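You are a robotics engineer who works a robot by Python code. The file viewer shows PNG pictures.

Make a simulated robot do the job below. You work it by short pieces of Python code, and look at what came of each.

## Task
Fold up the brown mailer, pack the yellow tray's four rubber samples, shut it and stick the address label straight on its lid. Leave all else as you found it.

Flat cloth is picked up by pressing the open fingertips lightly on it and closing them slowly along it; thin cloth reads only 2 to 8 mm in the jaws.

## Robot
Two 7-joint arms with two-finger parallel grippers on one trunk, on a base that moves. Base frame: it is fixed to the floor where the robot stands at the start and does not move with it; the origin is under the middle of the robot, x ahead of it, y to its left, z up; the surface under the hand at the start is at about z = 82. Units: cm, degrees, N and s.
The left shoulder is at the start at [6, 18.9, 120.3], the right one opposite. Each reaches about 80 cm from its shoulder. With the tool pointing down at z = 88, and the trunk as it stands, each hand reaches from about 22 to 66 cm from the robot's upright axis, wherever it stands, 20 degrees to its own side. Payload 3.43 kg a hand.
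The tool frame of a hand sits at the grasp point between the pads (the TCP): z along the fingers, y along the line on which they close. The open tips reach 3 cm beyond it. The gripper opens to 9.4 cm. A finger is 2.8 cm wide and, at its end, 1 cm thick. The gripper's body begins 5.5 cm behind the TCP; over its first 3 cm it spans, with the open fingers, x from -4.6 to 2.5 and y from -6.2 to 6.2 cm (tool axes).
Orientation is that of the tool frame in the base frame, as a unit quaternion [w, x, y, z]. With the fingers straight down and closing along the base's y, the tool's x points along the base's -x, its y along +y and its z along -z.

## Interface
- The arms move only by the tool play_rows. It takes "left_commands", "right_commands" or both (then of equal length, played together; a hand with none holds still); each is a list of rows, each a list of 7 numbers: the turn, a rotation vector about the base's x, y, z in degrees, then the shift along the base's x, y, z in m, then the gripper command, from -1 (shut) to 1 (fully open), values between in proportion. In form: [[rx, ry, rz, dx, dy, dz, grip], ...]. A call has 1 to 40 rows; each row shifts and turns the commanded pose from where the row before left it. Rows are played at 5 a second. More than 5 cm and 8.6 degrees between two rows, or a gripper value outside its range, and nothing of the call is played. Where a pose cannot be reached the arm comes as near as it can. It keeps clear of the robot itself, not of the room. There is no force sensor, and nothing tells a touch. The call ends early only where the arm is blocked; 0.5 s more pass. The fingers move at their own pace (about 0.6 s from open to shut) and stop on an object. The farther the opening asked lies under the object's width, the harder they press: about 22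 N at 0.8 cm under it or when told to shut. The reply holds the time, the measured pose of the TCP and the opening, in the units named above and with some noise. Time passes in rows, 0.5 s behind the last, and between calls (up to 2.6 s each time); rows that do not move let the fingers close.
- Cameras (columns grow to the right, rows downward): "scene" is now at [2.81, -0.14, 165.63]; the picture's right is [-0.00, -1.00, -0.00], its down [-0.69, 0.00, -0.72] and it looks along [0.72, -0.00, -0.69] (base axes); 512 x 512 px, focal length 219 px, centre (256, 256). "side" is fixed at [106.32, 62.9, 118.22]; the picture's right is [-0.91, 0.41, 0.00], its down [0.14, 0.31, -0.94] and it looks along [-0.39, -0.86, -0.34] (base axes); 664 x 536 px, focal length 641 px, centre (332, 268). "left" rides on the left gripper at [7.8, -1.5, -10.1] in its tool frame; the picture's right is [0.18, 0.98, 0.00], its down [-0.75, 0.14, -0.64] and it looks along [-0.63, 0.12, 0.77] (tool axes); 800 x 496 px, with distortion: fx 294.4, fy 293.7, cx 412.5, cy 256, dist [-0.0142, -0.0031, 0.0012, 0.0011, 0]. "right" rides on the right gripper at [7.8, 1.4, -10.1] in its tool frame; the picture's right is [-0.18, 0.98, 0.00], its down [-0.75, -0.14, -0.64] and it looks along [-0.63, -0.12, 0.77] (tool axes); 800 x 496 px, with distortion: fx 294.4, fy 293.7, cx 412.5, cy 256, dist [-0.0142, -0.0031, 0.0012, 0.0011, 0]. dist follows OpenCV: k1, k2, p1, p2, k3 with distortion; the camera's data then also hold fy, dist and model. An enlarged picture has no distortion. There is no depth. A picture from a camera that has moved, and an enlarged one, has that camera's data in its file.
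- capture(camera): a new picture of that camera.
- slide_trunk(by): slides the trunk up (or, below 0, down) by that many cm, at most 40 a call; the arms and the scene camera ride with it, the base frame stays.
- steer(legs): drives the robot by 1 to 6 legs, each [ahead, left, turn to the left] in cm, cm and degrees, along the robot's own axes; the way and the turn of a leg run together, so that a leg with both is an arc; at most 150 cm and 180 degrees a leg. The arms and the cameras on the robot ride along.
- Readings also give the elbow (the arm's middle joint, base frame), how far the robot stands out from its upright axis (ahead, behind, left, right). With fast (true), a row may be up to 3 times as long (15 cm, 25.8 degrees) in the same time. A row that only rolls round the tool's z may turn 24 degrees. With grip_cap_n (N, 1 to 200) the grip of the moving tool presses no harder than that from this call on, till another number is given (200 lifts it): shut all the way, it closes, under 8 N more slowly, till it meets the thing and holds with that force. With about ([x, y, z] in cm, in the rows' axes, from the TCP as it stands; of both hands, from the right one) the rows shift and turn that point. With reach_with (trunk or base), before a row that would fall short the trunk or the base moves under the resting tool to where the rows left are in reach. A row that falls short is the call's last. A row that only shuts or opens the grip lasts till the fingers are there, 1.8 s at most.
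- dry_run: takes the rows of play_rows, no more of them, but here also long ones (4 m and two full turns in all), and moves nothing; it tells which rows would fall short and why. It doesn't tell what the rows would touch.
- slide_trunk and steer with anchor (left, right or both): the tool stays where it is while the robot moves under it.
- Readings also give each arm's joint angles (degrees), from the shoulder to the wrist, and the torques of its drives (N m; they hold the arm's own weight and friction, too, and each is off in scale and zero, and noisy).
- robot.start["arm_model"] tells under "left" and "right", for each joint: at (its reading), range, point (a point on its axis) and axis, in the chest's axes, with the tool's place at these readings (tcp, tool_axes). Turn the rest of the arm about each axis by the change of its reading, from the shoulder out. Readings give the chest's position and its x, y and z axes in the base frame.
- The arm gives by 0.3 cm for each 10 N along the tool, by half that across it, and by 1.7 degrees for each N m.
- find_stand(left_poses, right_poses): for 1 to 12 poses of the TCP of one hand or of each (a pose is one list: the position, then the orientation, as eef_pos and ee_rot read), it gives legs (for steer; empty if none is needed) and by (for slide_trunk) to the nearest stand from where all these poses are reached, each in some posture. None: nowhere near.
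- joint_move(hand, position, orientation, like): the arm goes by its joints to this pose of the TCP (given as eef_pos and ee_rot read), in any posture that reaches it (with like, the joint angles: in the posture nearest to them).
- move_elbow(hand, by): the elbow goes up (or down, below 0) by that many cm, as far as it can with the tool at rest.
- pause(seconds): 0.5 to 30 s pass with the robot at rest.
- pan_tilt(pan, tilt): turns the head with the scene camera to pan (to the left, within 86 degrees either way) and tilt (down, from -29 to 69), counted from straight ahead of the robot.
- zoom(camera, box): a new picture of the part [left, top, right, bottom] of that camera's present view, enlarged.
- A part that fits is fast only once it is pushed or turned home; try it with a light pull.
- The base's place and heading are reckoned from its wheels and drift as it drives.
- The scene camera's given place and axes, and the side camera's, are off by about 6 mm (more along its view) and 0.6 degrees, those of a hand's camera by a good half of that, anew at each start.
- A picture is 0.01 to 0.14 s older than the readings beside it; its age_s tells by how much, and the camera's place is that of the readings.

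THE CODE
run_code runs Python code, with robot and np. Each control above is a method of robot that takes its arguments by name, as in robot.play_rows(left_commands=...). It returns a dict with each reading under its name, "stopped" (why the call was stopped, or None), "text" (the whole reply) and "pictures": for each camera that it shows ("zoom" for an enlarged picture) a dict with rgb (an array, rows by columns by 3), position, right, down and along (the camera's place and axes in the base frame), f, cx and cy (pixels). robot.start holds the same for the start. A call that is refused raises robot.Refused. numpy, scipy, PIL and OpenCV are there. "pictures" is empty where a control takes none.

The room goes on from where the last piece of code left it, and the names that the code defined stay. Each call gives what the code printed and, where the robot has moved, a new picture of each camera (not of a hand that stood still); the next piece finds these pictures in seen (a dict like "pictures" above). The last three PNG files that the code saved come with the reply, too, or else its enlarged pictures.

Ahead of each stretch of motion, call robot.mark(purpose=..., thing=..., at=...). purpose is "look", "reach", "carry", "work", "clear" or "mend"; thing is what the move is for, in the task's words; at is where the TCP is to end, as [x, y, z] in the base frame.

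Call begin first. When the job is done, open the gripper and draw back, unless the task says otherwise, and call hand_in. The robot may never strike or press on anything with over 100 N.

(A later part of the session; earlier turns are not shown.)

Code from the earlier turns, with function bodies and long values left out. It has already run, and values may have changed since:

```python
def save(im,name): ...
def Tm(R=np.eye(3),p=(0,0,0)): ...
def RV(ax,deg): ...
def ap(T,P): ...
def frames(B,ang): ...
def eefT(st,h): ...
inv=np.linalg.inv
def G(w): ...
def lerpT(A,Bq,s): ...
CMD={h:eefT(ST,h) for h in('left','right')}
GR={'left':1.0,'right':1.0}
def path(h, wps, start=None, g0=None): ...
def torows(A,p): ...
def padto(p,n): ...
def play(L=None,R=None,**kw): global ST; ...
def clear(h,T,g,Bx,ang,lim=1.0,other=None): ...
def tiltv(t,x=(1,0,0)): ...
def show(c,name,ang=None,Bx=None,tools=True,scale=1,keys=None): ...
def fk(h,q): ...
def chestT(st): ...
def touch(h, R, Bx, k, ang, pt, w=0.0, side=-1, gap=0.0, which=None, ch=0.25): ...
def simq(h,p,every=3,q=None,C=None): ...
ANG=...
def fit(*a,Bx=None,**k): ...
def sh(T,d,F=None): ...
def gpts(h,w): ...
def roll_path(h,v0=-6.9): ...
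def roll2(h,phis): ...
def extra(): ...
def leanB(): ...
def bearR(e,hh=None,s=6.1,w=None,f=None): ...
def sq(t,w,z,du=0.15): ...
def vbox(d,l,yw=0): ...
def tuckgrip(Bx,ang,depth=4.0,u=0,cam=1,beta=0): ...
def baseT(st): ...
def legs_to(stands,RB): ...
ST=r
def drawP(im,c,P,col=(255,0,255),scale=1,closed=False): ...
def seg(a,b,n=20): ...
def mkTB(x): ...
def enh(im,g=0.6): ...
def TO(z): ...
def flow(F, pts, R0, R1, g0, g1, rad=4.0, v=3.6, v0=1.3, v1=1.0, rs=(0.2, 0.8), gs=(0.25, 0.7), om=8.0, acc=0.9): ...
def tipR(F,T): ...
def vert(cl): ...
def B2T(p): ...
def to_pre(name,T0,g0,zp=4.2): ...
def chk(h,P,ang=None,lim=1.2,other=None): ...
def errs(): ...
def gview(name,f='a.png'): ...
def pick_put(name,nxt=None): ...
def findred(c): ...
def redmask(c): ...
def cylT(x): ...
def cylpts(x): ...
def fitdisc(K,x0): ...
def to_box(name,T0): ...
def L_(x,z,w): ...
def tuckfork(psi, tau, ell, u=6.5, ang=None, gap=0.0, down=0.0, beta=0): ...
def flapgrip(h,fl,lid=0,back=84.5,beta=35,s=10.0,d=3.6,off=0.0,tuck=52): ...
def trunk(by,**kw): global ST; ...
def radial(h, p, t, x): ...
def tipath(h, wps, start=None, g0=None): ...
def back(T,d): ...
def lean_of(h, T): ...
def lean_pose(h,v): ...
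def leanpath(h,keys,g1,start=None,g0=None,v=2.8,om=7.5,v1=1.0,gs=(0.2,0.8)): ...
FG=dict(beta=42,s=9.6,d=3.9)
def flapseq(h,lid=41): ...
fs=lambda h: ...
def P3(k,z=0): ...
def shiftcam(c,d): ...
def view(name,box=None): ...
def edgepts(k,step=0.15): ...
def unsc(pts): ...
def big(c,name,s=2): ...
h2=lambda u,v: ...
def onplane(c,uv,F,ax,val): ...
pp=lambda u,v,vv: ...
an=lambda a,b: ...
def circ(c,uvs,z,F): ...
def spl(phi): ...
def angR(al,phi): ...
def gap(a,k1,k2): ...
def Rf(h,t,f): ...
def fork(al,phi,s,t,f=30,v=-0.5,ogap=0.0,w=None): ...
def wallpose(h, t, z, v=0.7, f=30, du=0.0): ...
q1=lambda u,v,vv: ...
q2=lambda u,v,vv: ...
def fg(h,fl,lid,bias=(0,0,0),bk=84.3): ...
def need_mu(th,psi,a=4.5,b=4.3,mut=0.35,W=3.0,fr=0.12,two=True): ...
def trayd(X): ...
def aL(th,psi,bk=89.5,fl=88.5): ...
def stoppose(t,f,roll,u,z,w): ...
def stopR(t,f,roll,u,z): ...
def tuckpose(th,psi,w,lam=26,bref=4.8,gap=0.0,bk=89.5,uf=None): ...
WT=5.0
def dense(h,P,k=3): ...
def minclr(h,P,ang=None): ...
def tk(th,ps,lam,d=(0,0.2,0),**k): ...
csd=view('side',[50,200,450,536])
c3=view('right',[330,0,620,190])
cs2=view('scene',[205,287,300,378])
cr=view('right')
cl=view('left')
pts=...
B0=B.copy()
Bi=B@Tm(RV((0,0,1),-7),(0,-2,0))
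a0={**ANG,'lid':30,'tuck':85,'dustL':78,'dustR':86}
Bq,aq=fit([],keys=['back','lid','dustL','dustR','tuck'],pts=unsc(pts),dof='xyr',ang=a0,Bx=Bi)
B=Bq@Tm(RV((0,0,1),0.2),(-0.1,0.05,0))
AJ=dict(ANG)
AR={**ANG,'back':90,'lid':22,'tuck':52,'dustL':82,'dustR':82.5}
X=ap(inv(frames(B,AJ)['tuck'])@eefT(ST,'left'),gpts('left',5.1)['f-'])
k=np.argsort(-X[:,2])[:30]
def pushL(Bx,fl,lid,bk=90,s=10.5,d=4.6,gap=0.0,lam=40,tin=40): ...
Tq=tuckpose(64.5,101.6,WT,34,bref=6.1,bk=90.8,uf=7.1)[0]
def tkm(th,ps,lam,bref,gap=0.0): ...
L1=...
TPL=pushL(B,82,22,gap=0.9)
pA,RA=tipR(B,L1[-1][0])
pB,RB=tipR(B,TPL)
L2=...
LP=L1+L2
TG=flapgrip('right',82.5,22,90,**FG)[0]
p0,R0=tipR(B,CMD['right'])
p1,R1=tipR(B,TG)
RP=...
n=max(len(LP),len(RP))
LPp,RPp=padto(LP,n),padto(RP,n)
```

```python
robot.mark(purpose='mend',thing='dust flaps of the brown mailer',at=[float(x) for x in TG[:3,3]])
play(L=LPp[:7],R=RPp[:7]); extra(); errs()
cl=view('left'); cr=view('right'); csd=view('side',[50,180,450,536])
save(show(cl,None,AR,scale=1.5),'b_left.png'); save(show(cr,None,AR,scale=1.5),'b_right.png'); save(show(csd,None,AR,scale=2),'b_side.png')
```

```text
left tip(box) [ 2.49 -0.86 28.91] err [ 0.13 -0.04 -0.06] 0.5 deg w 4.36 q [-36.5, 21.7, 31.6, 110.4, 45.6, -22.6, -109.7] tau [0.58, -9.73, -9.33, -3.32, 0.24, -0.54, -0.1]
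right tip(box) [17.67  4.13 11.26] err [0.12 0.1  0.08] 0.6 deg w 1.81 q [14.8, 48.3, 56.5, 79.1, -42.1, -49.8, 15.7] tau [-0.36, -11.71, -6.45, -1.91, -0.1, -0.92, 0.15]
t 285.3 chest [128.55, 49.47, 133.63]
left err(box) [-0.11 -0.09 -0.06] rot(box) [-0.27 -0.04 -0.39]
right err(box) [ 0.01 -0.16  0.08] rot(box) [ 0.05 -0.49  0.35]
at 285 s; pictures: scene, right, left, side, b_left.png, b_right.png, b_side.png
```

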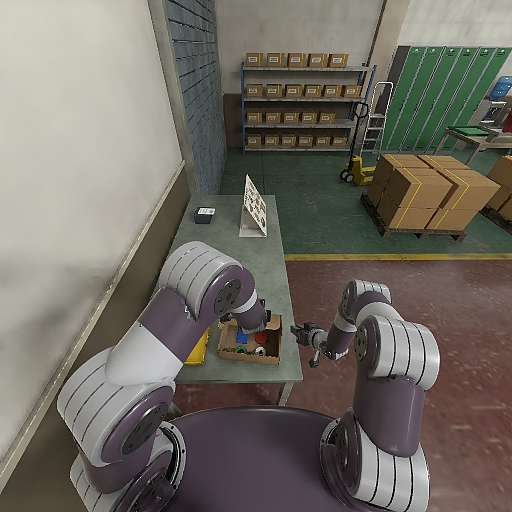

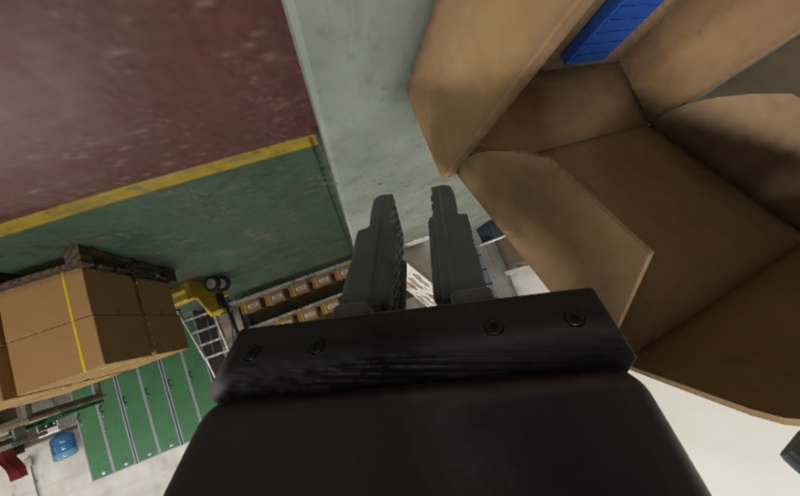

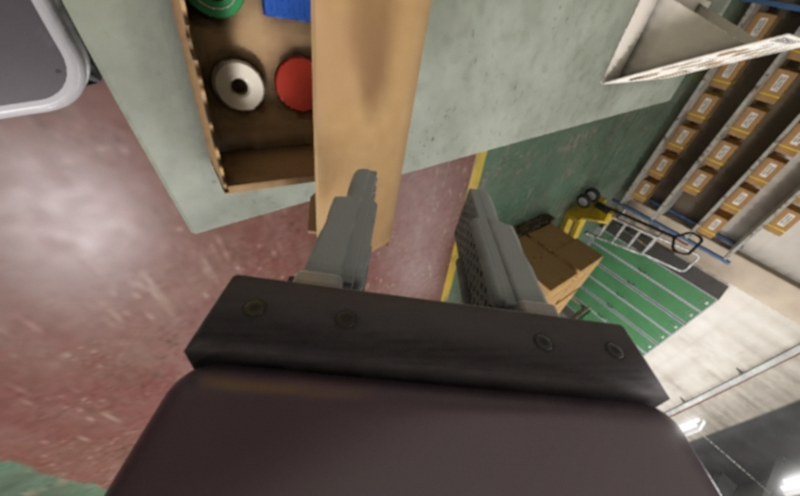

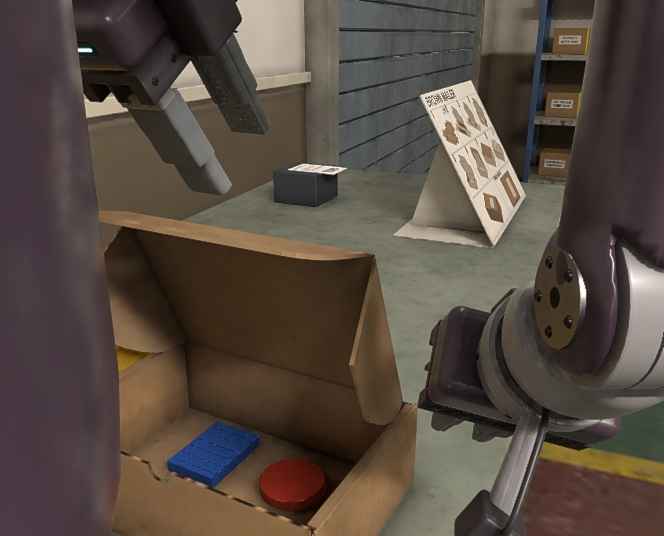

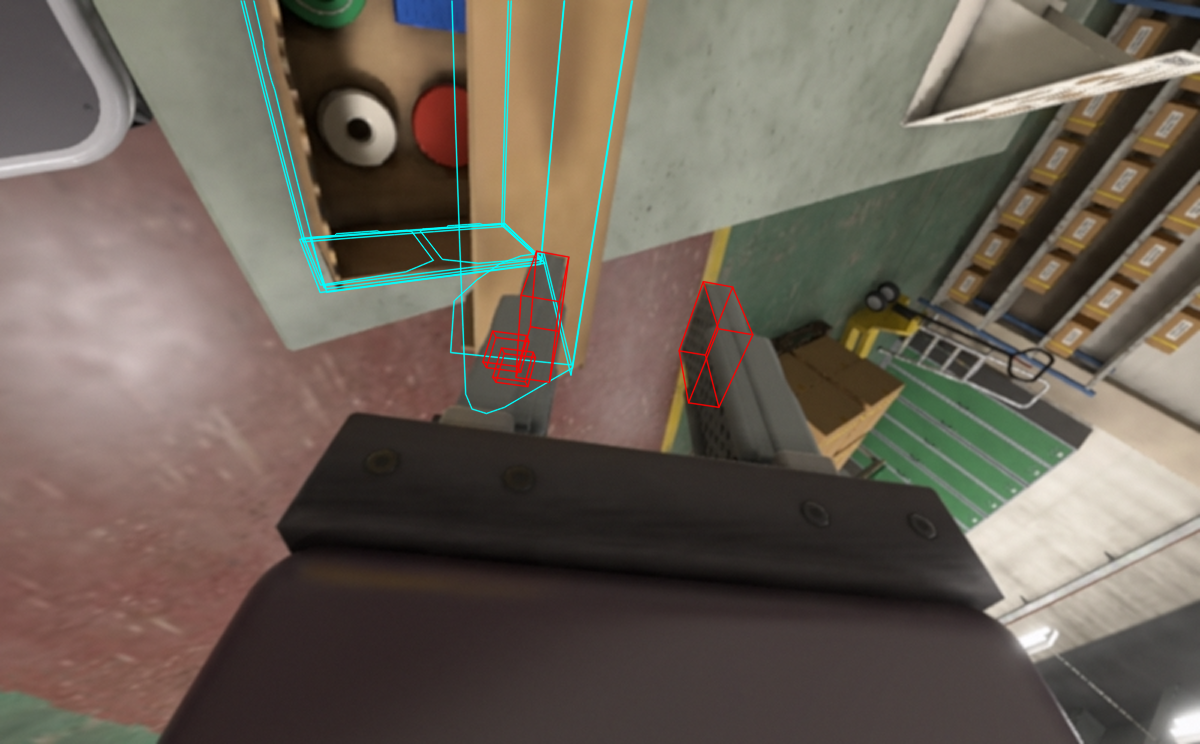

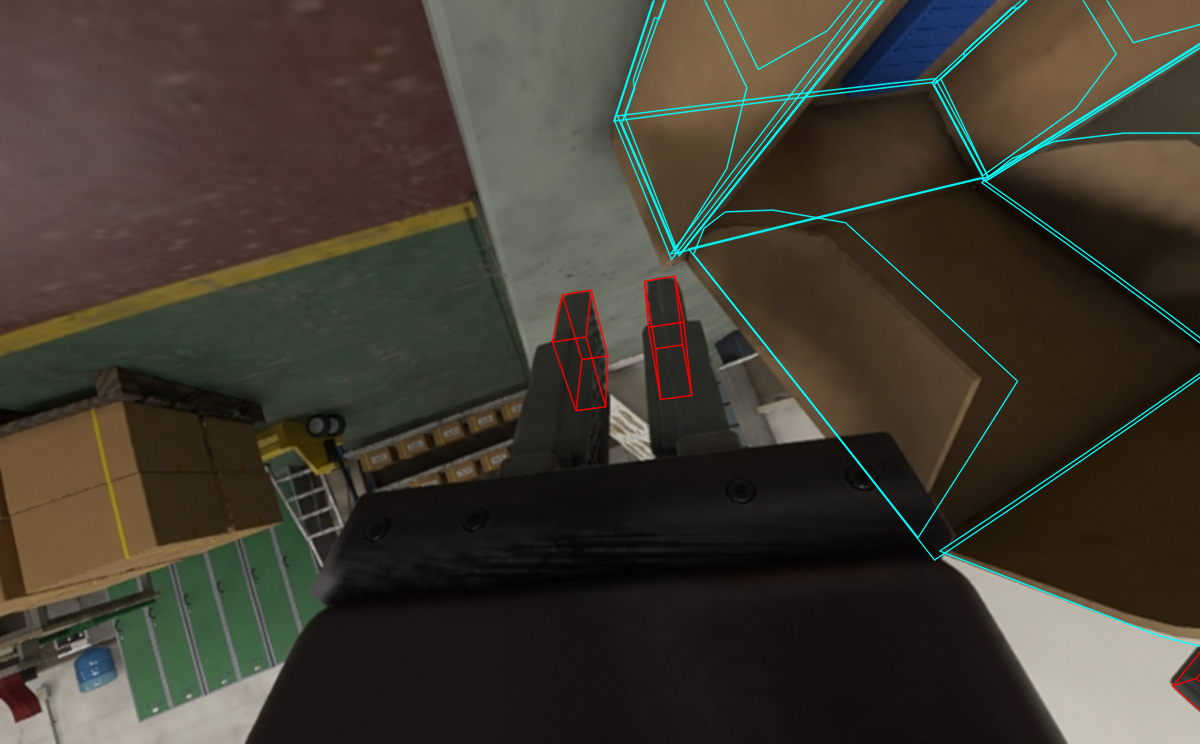

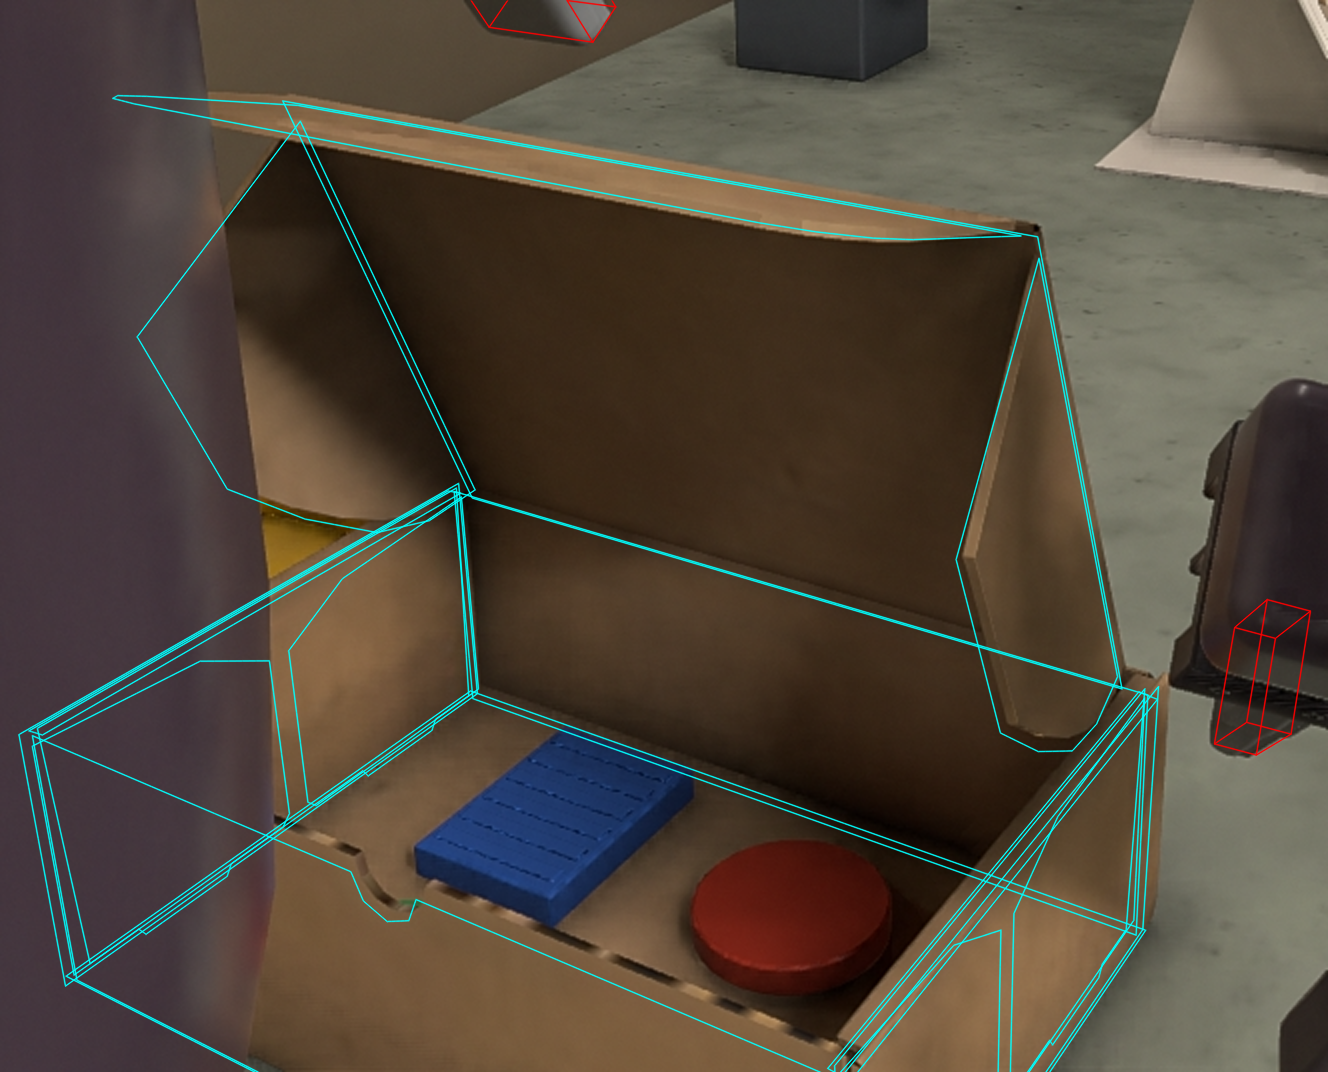

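```python
f15=lambda u,v:np.array([u,v])/1.5
cs2=view('scene',[205,287,300,378]); big(cs2,'b_scene.png')
pts=[(csd,'lid',(11.52,32.0,-0.15),h2(1036,228)),(csd,'dustR',(18.44,28.94,-0.15),h2(969,556)),(csd,'dustR',(18.44,23.07,-0.15),h2(1012,723)),
(csd,'sideR',(20.6,8.32,-0.15),h2(1166,680)),(csd,'back',(-11.52,16.04,0),h2(468,490)),(csd,'base',(-11.75,8.0,0),h2(478,685)),(csd,'front',(0,-14.98,-0.15),h2(403,903)),(csd,'sideR',(12.5,8.32,-0.3),h2(1156,918)),
(cr,'sideR',(20.6,8.32,-0.15),np.array([446,176.])),(cr,'sideR',(12.5,8.32,-0.3),np.array([408,93.])),(cr,'dustR',(18.44,28.94,-0.15),np.array([652,252.])),(cr,'dustR',(18.44,23.07,-0.15),np.array([549,156.])),
(cr,'back',(-11.52,16.04,0),np.array([650,124.])),(cr,'base',(-11.75,8.0,0),np.array([620,61.])),(cr,'lid',(11.52,32.0,-0.15),np.array([632,370.])),
(cl,'sideR',(20.6,-8.32,-0.15),np.array([226,191.])),(cl,'dustR',(18.44,28.94,-0.15),np.array([309,232.]))]
Bq,aq=fit([],keys=['back','lid','dustR'],pts=unsc(pts),dof='xyr',ang=AR)
print(inv(B0)@Bq); save(show(cs2,None,aq,Bq,scale=2),'b_scene.png'); save(show(cr,None,aq,Bq,scale=1.5),'b_right.png')
```

```text
fit xyr [-0.38  0.77  0.5 ] {'back': 91.4, 'lid': 21.9, 'dustR': 79.9} [] pts [ -2.2   1.6   2.3   1.8   2.8   1.7  -2.5  -7.    1.7  -1.    4.6   0.7  -3.3  -0.4  -3.   -3.9   1.2   2.6   0.7  -4.2   4.8   0.6   0.6  -2.3   2.2  -2.7
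  -1.9  -2.1 -13.5  -2.9  -2.6   1.7  -3.4   1.3]
[[ 1.    0.09  0.    0.19]
 [-0.09  1.    0.   -1.09]
 [ 0.    0.    1.    0.  ]
 [ 0.    0.    0.    1.  ]]
at 285 s; pictures: b_scene.png, b_right.png
```

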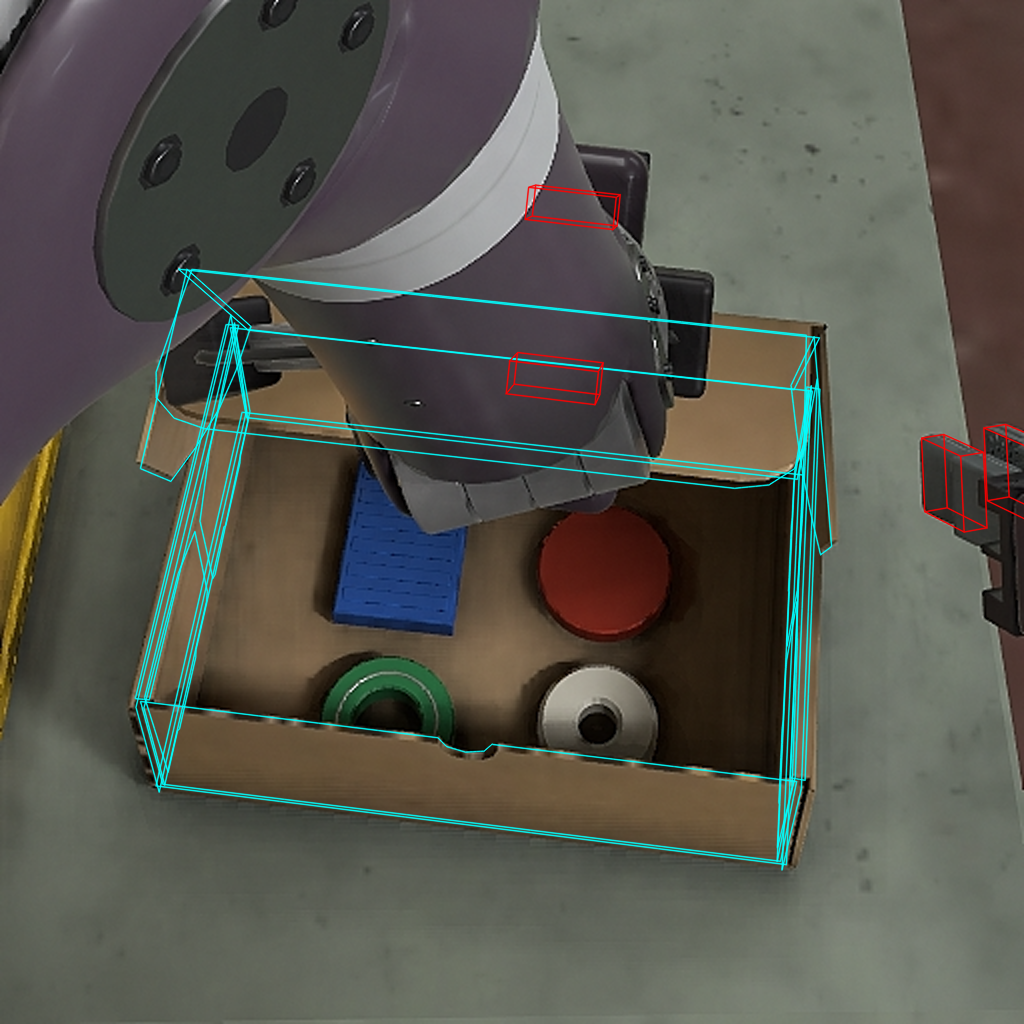

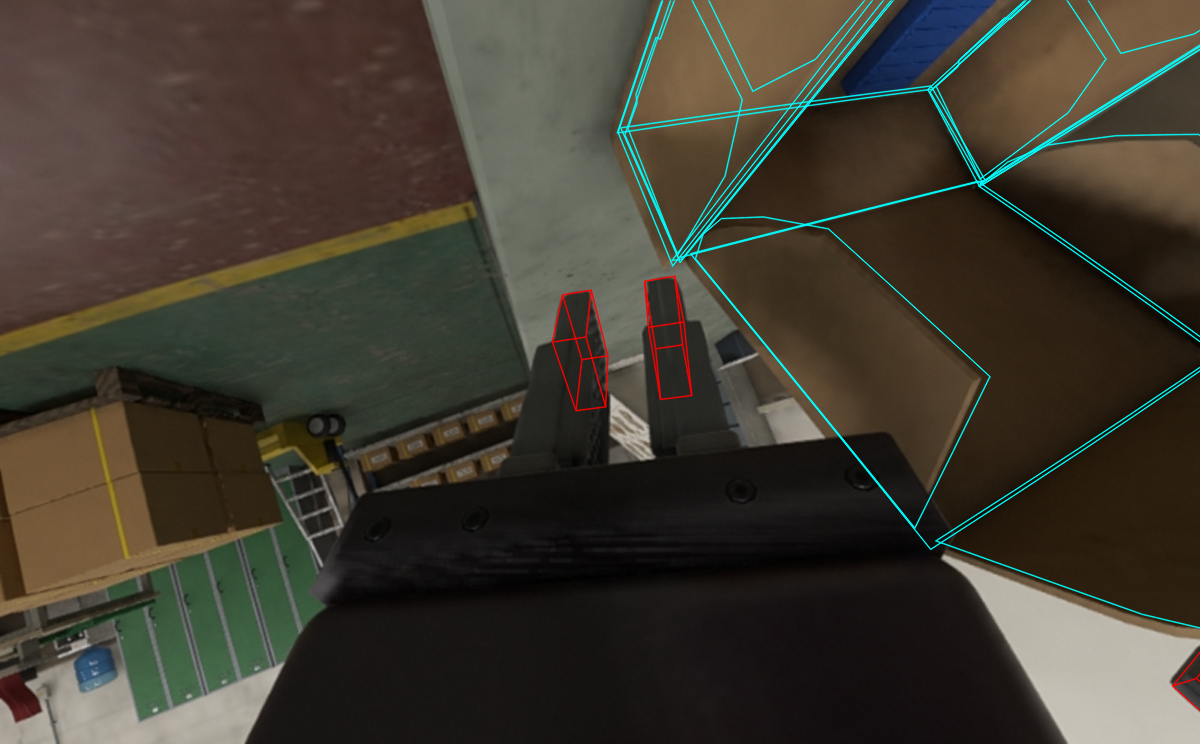

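```python
Bn=Bq@Tm(np.eye(3),(0.1,0,0)); D=Bn@inv(B); B=Bn; AR.update(back=90.2,lid=21.9,dustR=81.5); ANG.update(AR)
def blend(P,D,k=4): return [(lerpT(T,D@T,min(1,(i+1)/k)),g) for i,(T,g) in enumerate(P)]
LP=blend(LPp[7:],D); RP=blend(RPp[7:],D)
print(minclr('left',LP),minclr('right',RP)); txt=robot.dry_run(left_commands=torows(CMD['left'],LP),right_commands=torows(CMD['right'],RP))['text']; print(txt)
if 'every row' in txt:
    robot.mark(purpose='mend',thing='dust flaps of the brown mailer',at=[float(x) for x in RP[-1][0][:3,3]])
    play(L=LP,R=RP); extra(); errs()
    cl=view('left'); cr=view('right'); cs2=view('scene',[205,287,300,378])
    save(show(cl,None,scale=1.5),'b_left.png'); save(show(cr,None,scale=1.5),'b_right.png'); save(show(cs2,None,scale=2),'b_scene.png')
```

```text
[2.6, 2.68, 2.76, 2.79, 3.31, 3.42, 3.5, 3.35, 2.87, 1.75, 0.73] [3.49, 2.55, 1.55, 1.61, 2.27, 1.48, 1.44, 1.24, 1.24, 1.24, 1.24]
every row is in reach
left tip(box) [-14.61   0.85  15.44] err [ 0.09 -0.01  0.11] 0.3 deg w 0.14 q [17.5, 52.6, 44.4, 82.2, -63.4, -53.9, -36.3] tau [1.01, -12.28, -7.83, -1.29, 0.35, -0.95, -0.06]
right tip(box) [11.9   0.83 15.33] err [ 0.19 -0.04  0.16] 0.5 deg w 3.33 q [-23.4, 44.2, 72.8, 76.0, 23.5, -75.5, 2.3] tau [0.56, -10.85, -4.93, -0.83, 0.03, -1.24, 0.08]
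t 288.6 chest [128.56, 49.32, 133.83]
left err(box) [-0.06 -0.07  0.11] rot(box) [ 0.07 -0.29 -0.12]
right err(box) [-0.14 -0.14  0.16] rot(box) [-0.32 -0.37 -0.15]
at 289 s; pictures: scene, right, left, side, b_left.png, b_right.png, b_scene.png
```

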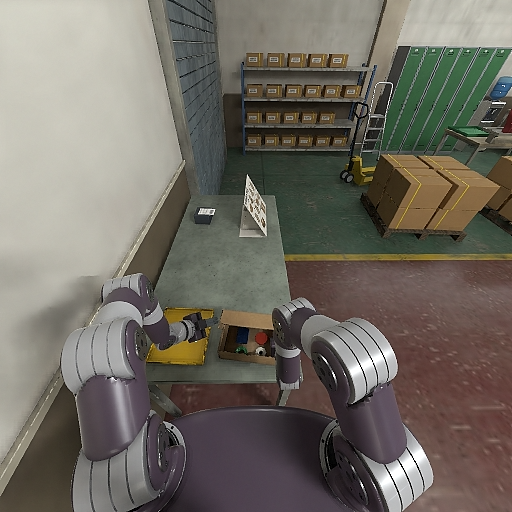

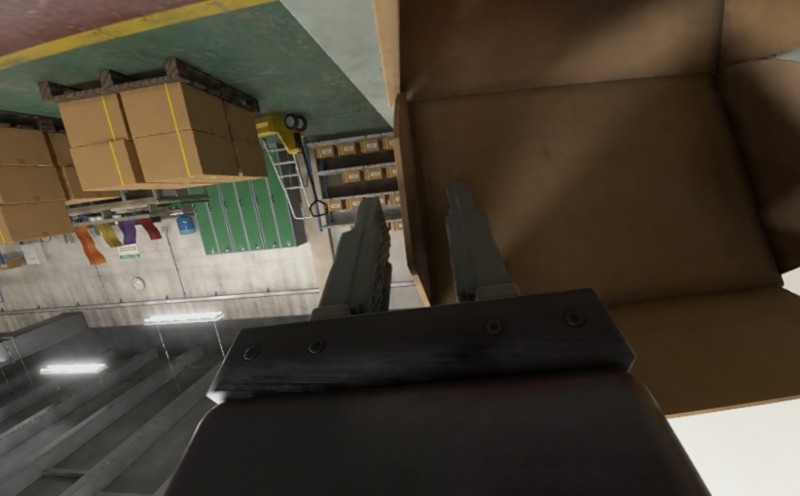

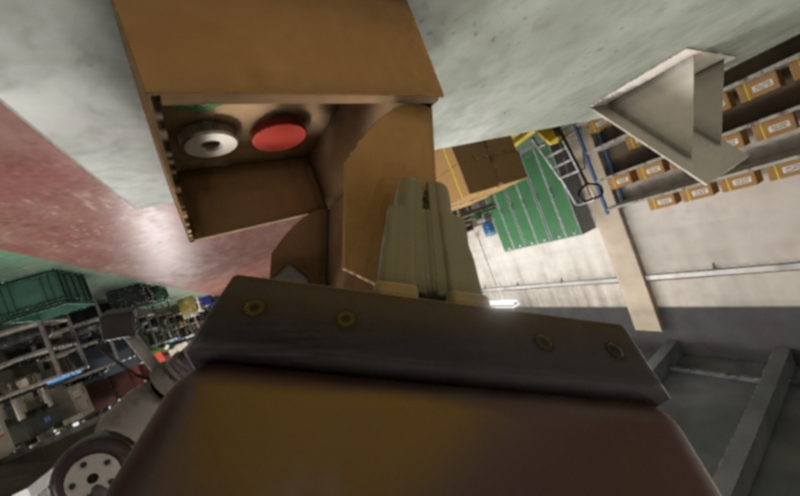

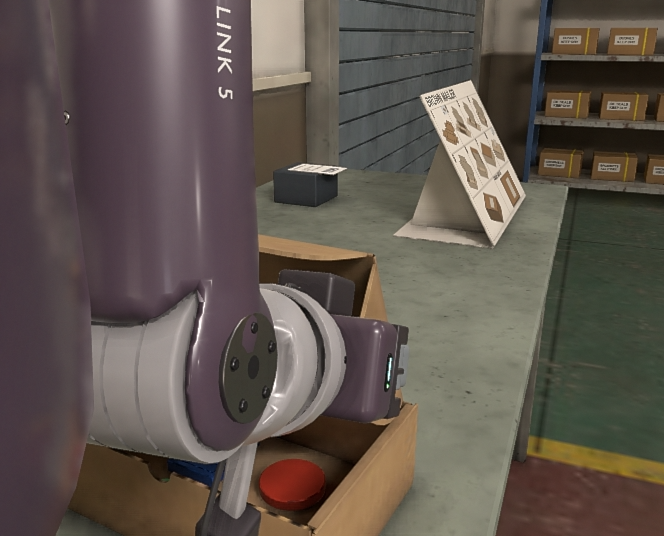

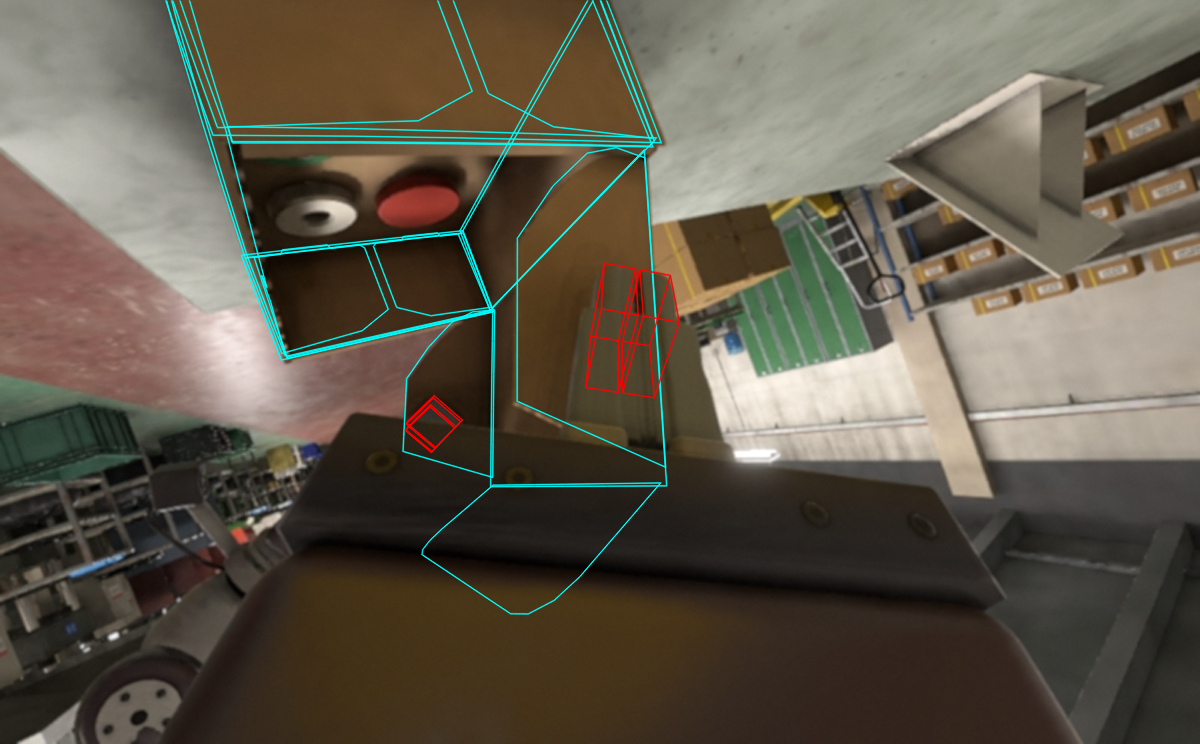

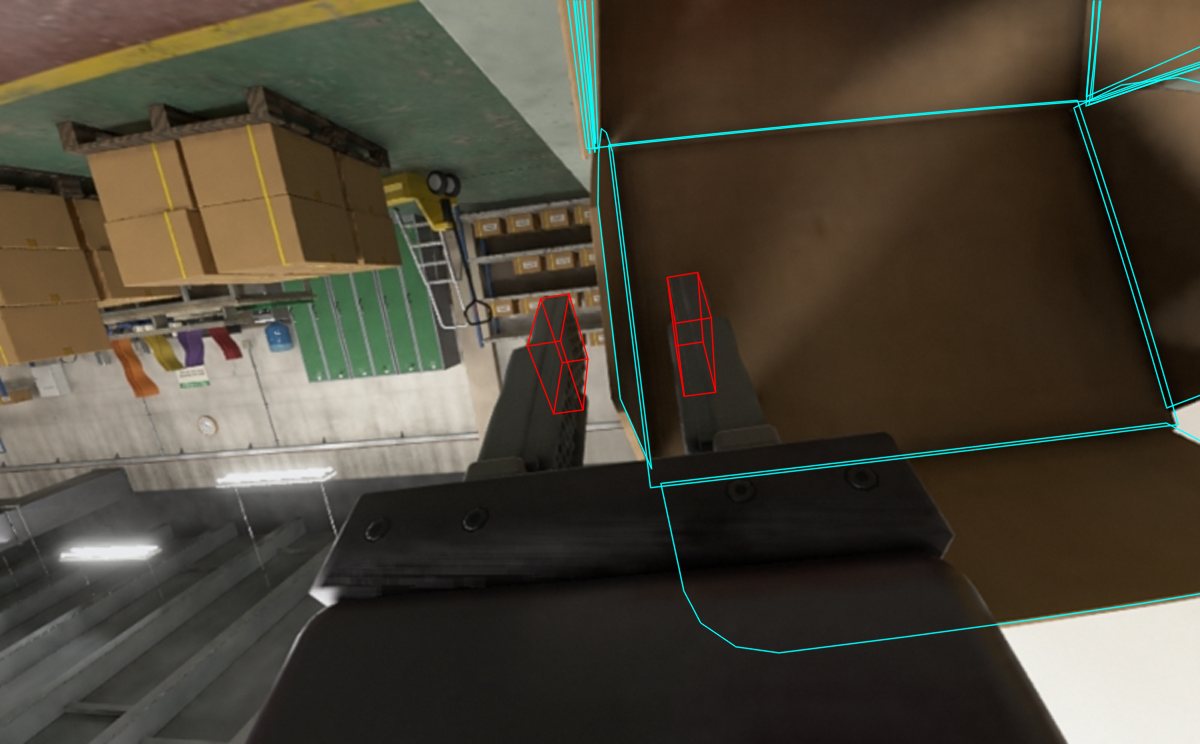

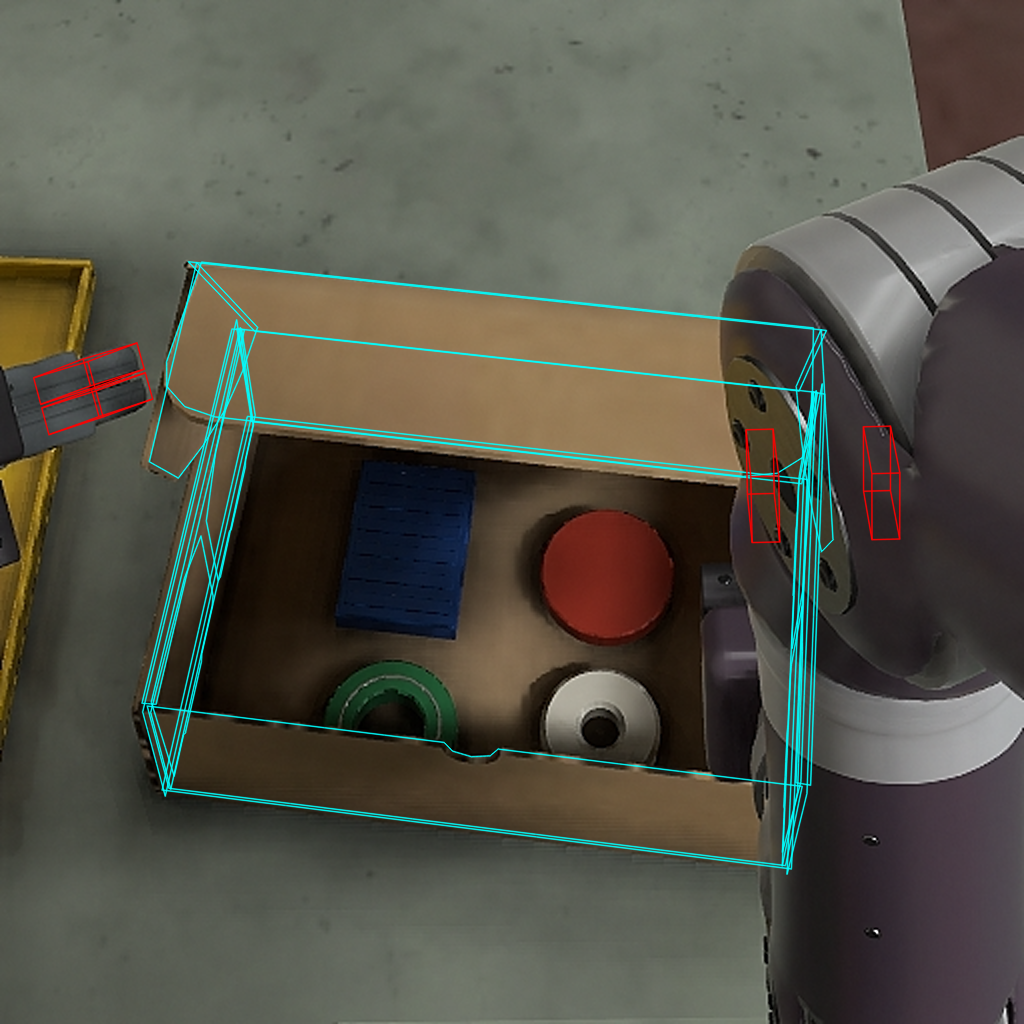

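```python
Bs=B.copy(); Bt=B0@Tm(np.eye(3),(0,-0.4,0))
def fR(Bx,fl,lid): return Bx@inv(B)@flapgrip('right',fl,lid,90.2,**FG)[0]
seq=[(82,21.9,0,0.35),(82,21.9,0,0.0),(89,22,0,0),(96,23,0,0),(97,27,0.15,0),(97,32,0.38,0),(97,37,0.62,0),(96.5,41.5,0.85,0),(96,45.3,1,0)]
LP=[];RP=[]
for fl,lid,s,gp in seq:
    Bx=lerpT(Bs,Bt,s); LP.append((pushL(Bx,fl,lid,90.2,gap=gp),GR['left'])); RP.append((sh(fR(Bx,min(fl,95) if lid<44 else 94,lid),(0,0,0.05*s)),-1))
txt=robot.dry_run(left_commands=torows(CMD['left'],LP),right_commands=torows(CMD['right'],RP))['text']; print(txt)
if 'every row' in txt:
    robot.mark(purpose='work',thing='dust flaps and lid of the brown mailer',at=[float(x) for x in RP[-1][0][:3,3]])
    play(L=LP,R=RP,grip_cap_n=16); B=Bt; ANG.update(lid=45.3,dustL=96,dustR=94); extra(); errs()
    cl=view('left'); cr=view('right'); cs2=view('scene',[205,287,300,378])
    save(show(cl,None,scale=1.5),'b_left.png'); save(show(cr,None,scale=1.5),'b_right.png'); save(show(cs2,None,scale=2),'b_scene.png')
```

```text
every row is in reach
left tip(box) [-12.64  -2.44  11.39] err [0.04 0.03 0.17] 0.2 deg w 0.13 q [14.9, 56.8, 51.5, 80.6, -50.3, -59.7, -45.7] tau [-0.06, -11.42, -6.89, -0.46, -0.16, -0.98, 0.0]
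right tip(box) [10.96  0.14 11.81] err [0.08 0.03 0.06] 0.4 deg w 0.7 q [-33.4, 78.4, 67.1, 46.4, 39.0, -97.1, 10.0] tau [-1.26, -10.17, -2.76, -0.69, -0.3, -0.45, -0.04]
t 290.9 chest [128.59, 49.35, 133.84]
left err(box) [-0.   -0.05  0.17] rot(box) [ 0.03 -0.21  0.08]
right err(box) [-0.03 -0.08  0.06] rot(box) [ 0.33 -0.27 -0.06]
at 291 s; pictures: scene, right, left, side, b_left.png, b_right.png, b_scene.png
```

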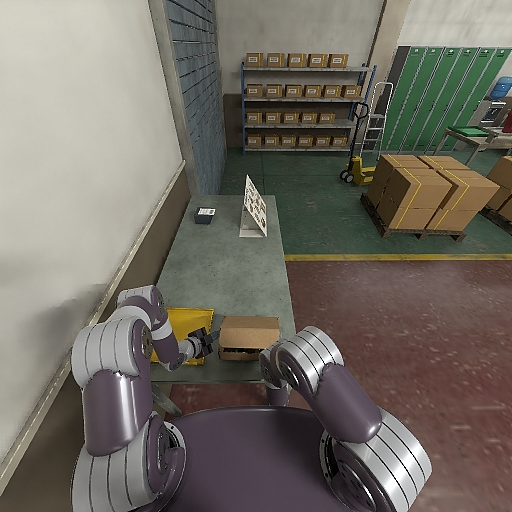

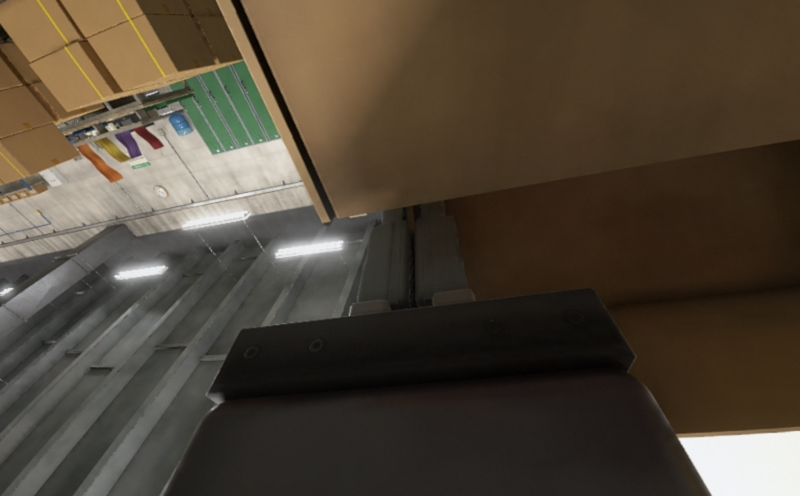

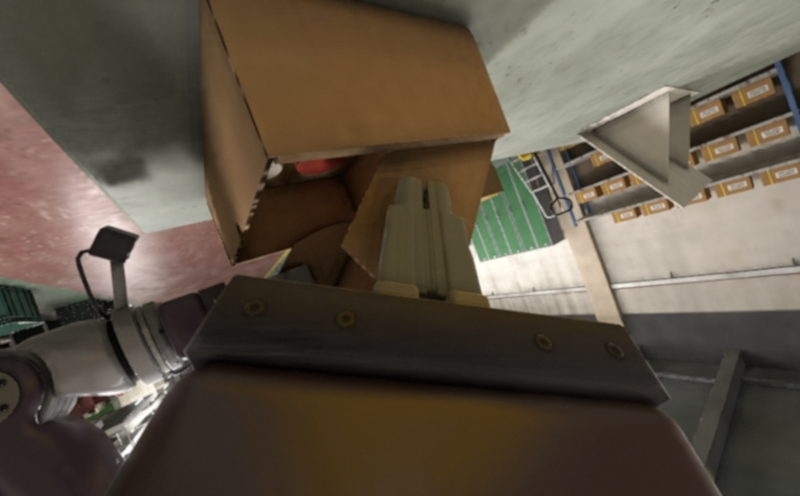

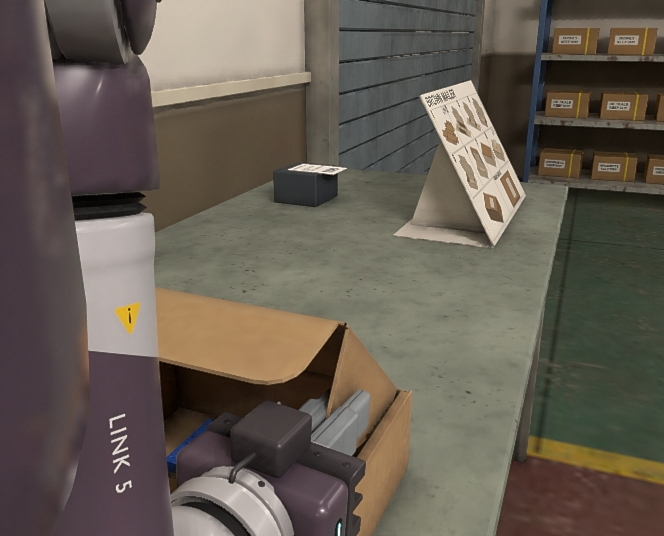

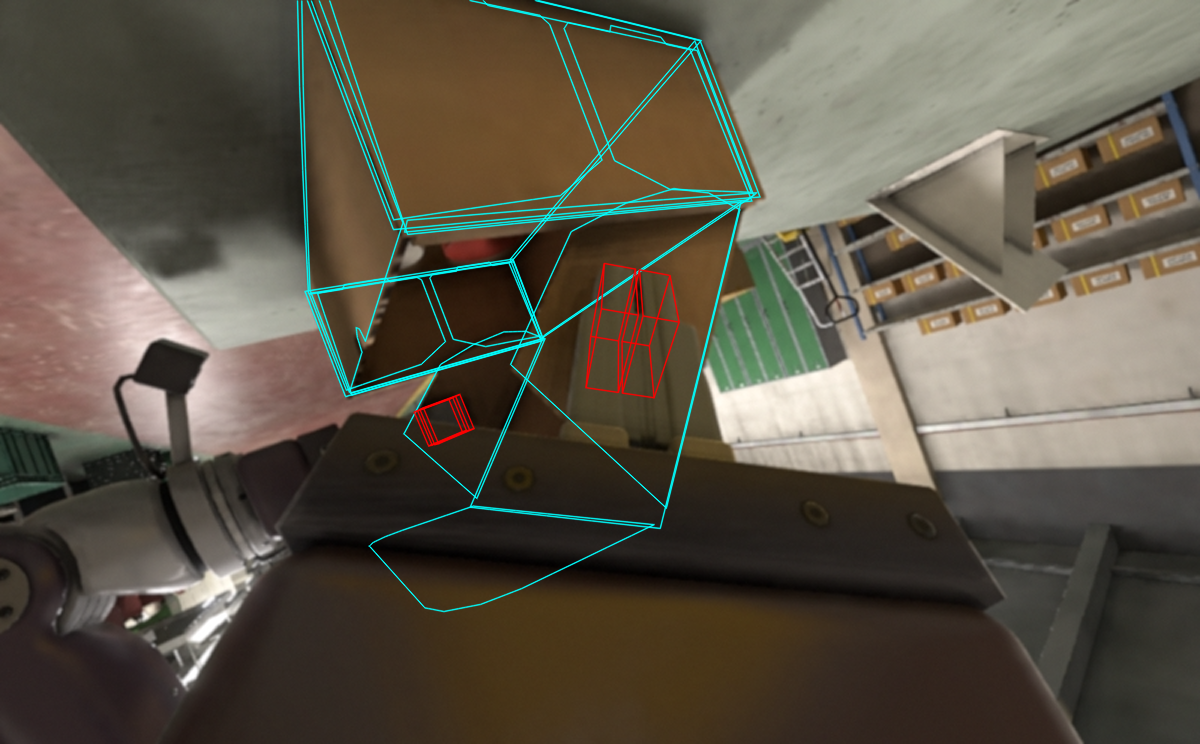

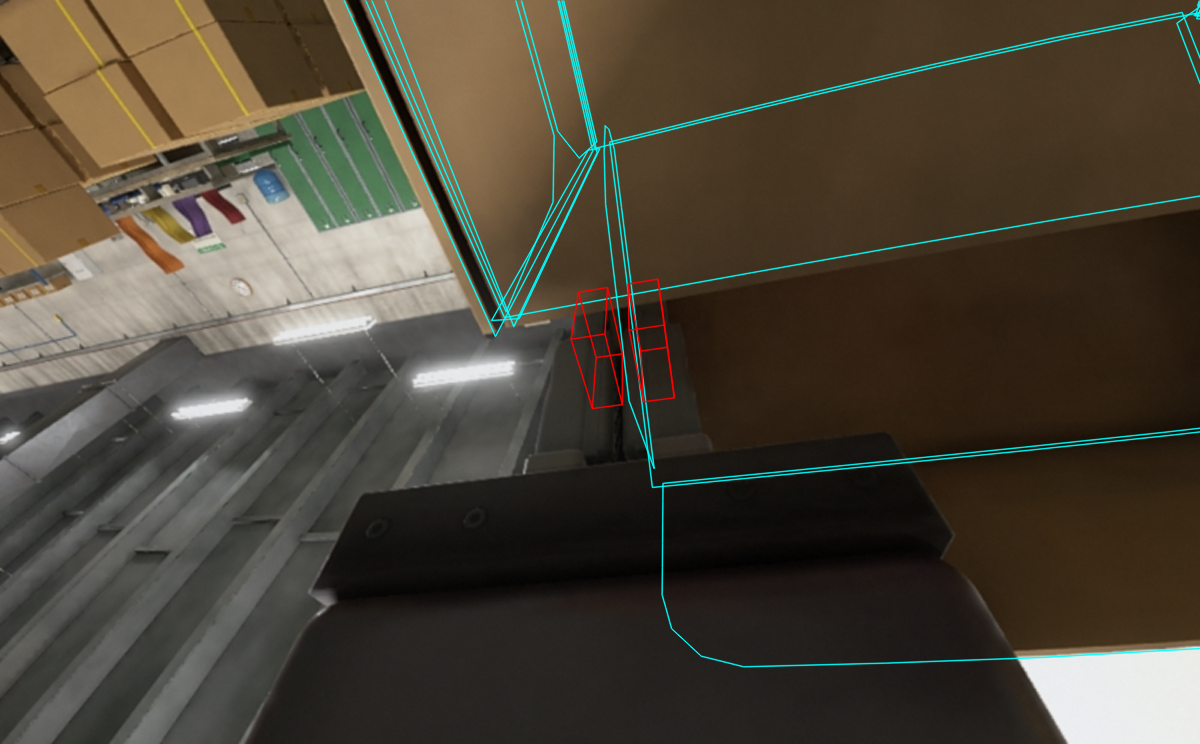

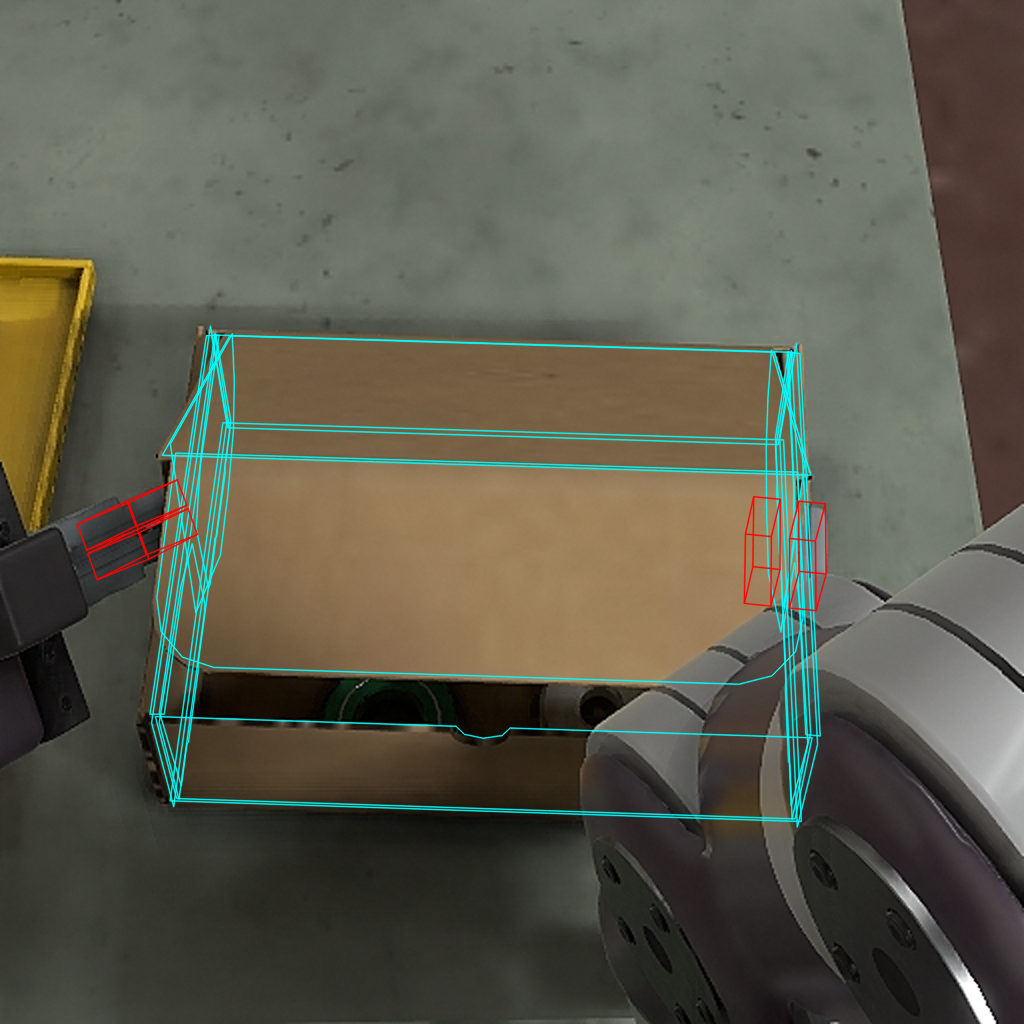

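```python
B=B@Tm(np.eye(3),(0,-0.12,0)); ANG.update(back=89.5,lid=46,tuck=52,dustL=88.5)
def tipsup(w,sy,n):
    # support point (tool axes) of the rounded fingertip in direction n
    C=np.array([(x,sy*(w/2+y),z,r) for x in(-1,1) for y,z,r in((0.15,2.85,0.15),(0.65,2.65,0.35))]); C[:,0]*=1.4-np.maximum(C[:,3],0.25)
    k=np.argmax(C[:,:3]@n+C[:,3]); return C[k,:3]+C[k,3]*n
def RT(lam,tin): return RV((0,1,0),-tin)@tiltv(lam,(-1,0,0))
def tuck2(th,psi,lam,tin,w,b=4.3,uf=7.5,gap=0.0,bk=89.5):
    F=frames(B,aL(th,psi,bk))['tuck']; R=B[:3,:3]@RT(lam,tin); sy=np.sign(R[:,1]@-B[:3,1]); n=F[:3,2]
    ref=np.array([0,sy*(w/2+0.4),2.65]); sp=tipsup(w,sy,R.T@n); g=np.radians(lam-(psi-th))
    P=ap(F,[uf,32+b+0.35*g,-0.275-gap])-n*((R@(sp-ref))@n); return Tm(R,P-R@ref)
p0,R0=tipR(B,CMD['left'])
for uf,lam,tin in[(7.5,34,0),(7.5,30,20),(7.5,25,30),(6,25,30),(4,30,20),(2,30,10)]:
    T=tuck2(44.5,52,lam,tin,WT,uf=uf); p1,R1=tipR(B,T)
    P=flow(B,[p0,p0+[-2.8,0,0.8],(-15,-2.5,22.5),p1+[-3,0,2.5],p1],R0,R1,GR['left'],G(WT),rad=[1.5,4,2],v=3.2,rs=(0.25,0.9),gs=(0.4,0.8))
    print(uf,lam,tin,len(P),robot.dry_run(left_commands=torows(CMD['left'],P))['text'][:200],simq('left',P,0).round(0),clear('left',T,G(WT),B,ANG,1.0,other=(CMD['right'],-1)))
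print(ap(inv(B),ST['right_elbow']),ap(inv(B)@chestT(ST),fk('right',ST['right_joint angles'])[2]))
```

```text
7.5 34 0 13 left hand would fall short: row 11, 12, 13 (row 11: the arm would meet the other arm; short by 2.4 cm and 3.0 degrees; the last pose is in reach with the trunk moved by -10.0 cm; with reach_with the r [ -47.   38.   35.   97.   58.  -28. -105.] ['f-/tuck -0.14', 'hands 2.3']
7.5 30 20 13 every row is in reach [-35.  29.  48.  96.   3. -29. -55.] ['f-/tuck -0.14', 'hands 2.8']
7.5 25 30 13 every row is in reach [-27.  32.  46.  97. -25. -34. -33.] ['f-/tuck -0.14', 'hands 3.0']
6 25 30 13 every row is in reach [-25.  31.  47.  98. -27. -35. -33.] ['f-/tuck -0.14', 'hands 3.6']
4 30 20 12 every row is in reach [-29.  26.  51.  99.  -4. -31. -54.] ['f-/tuck -0.14', 'hands 4.4']
2 30 10 12 every row is in reach [-32.  25.  50.  98.  16. -25. -74.] ['f-/tuck -0.15', 'hands 4.7']
[  8.78 -23.13  40.27] [[ 21.38 -40.79  41.87]
 [ 21.36 -40.78  51.87]
 [ 12.25 -28.18  55.05]
 [  8.67 -23.22  40.  ]
 [  7.75 -21.92  30.81]
 [  9.98 -25.    12.81]
 [ 10.34 -18.01  12.55]]
at 291 s; pictures: scene, side
```

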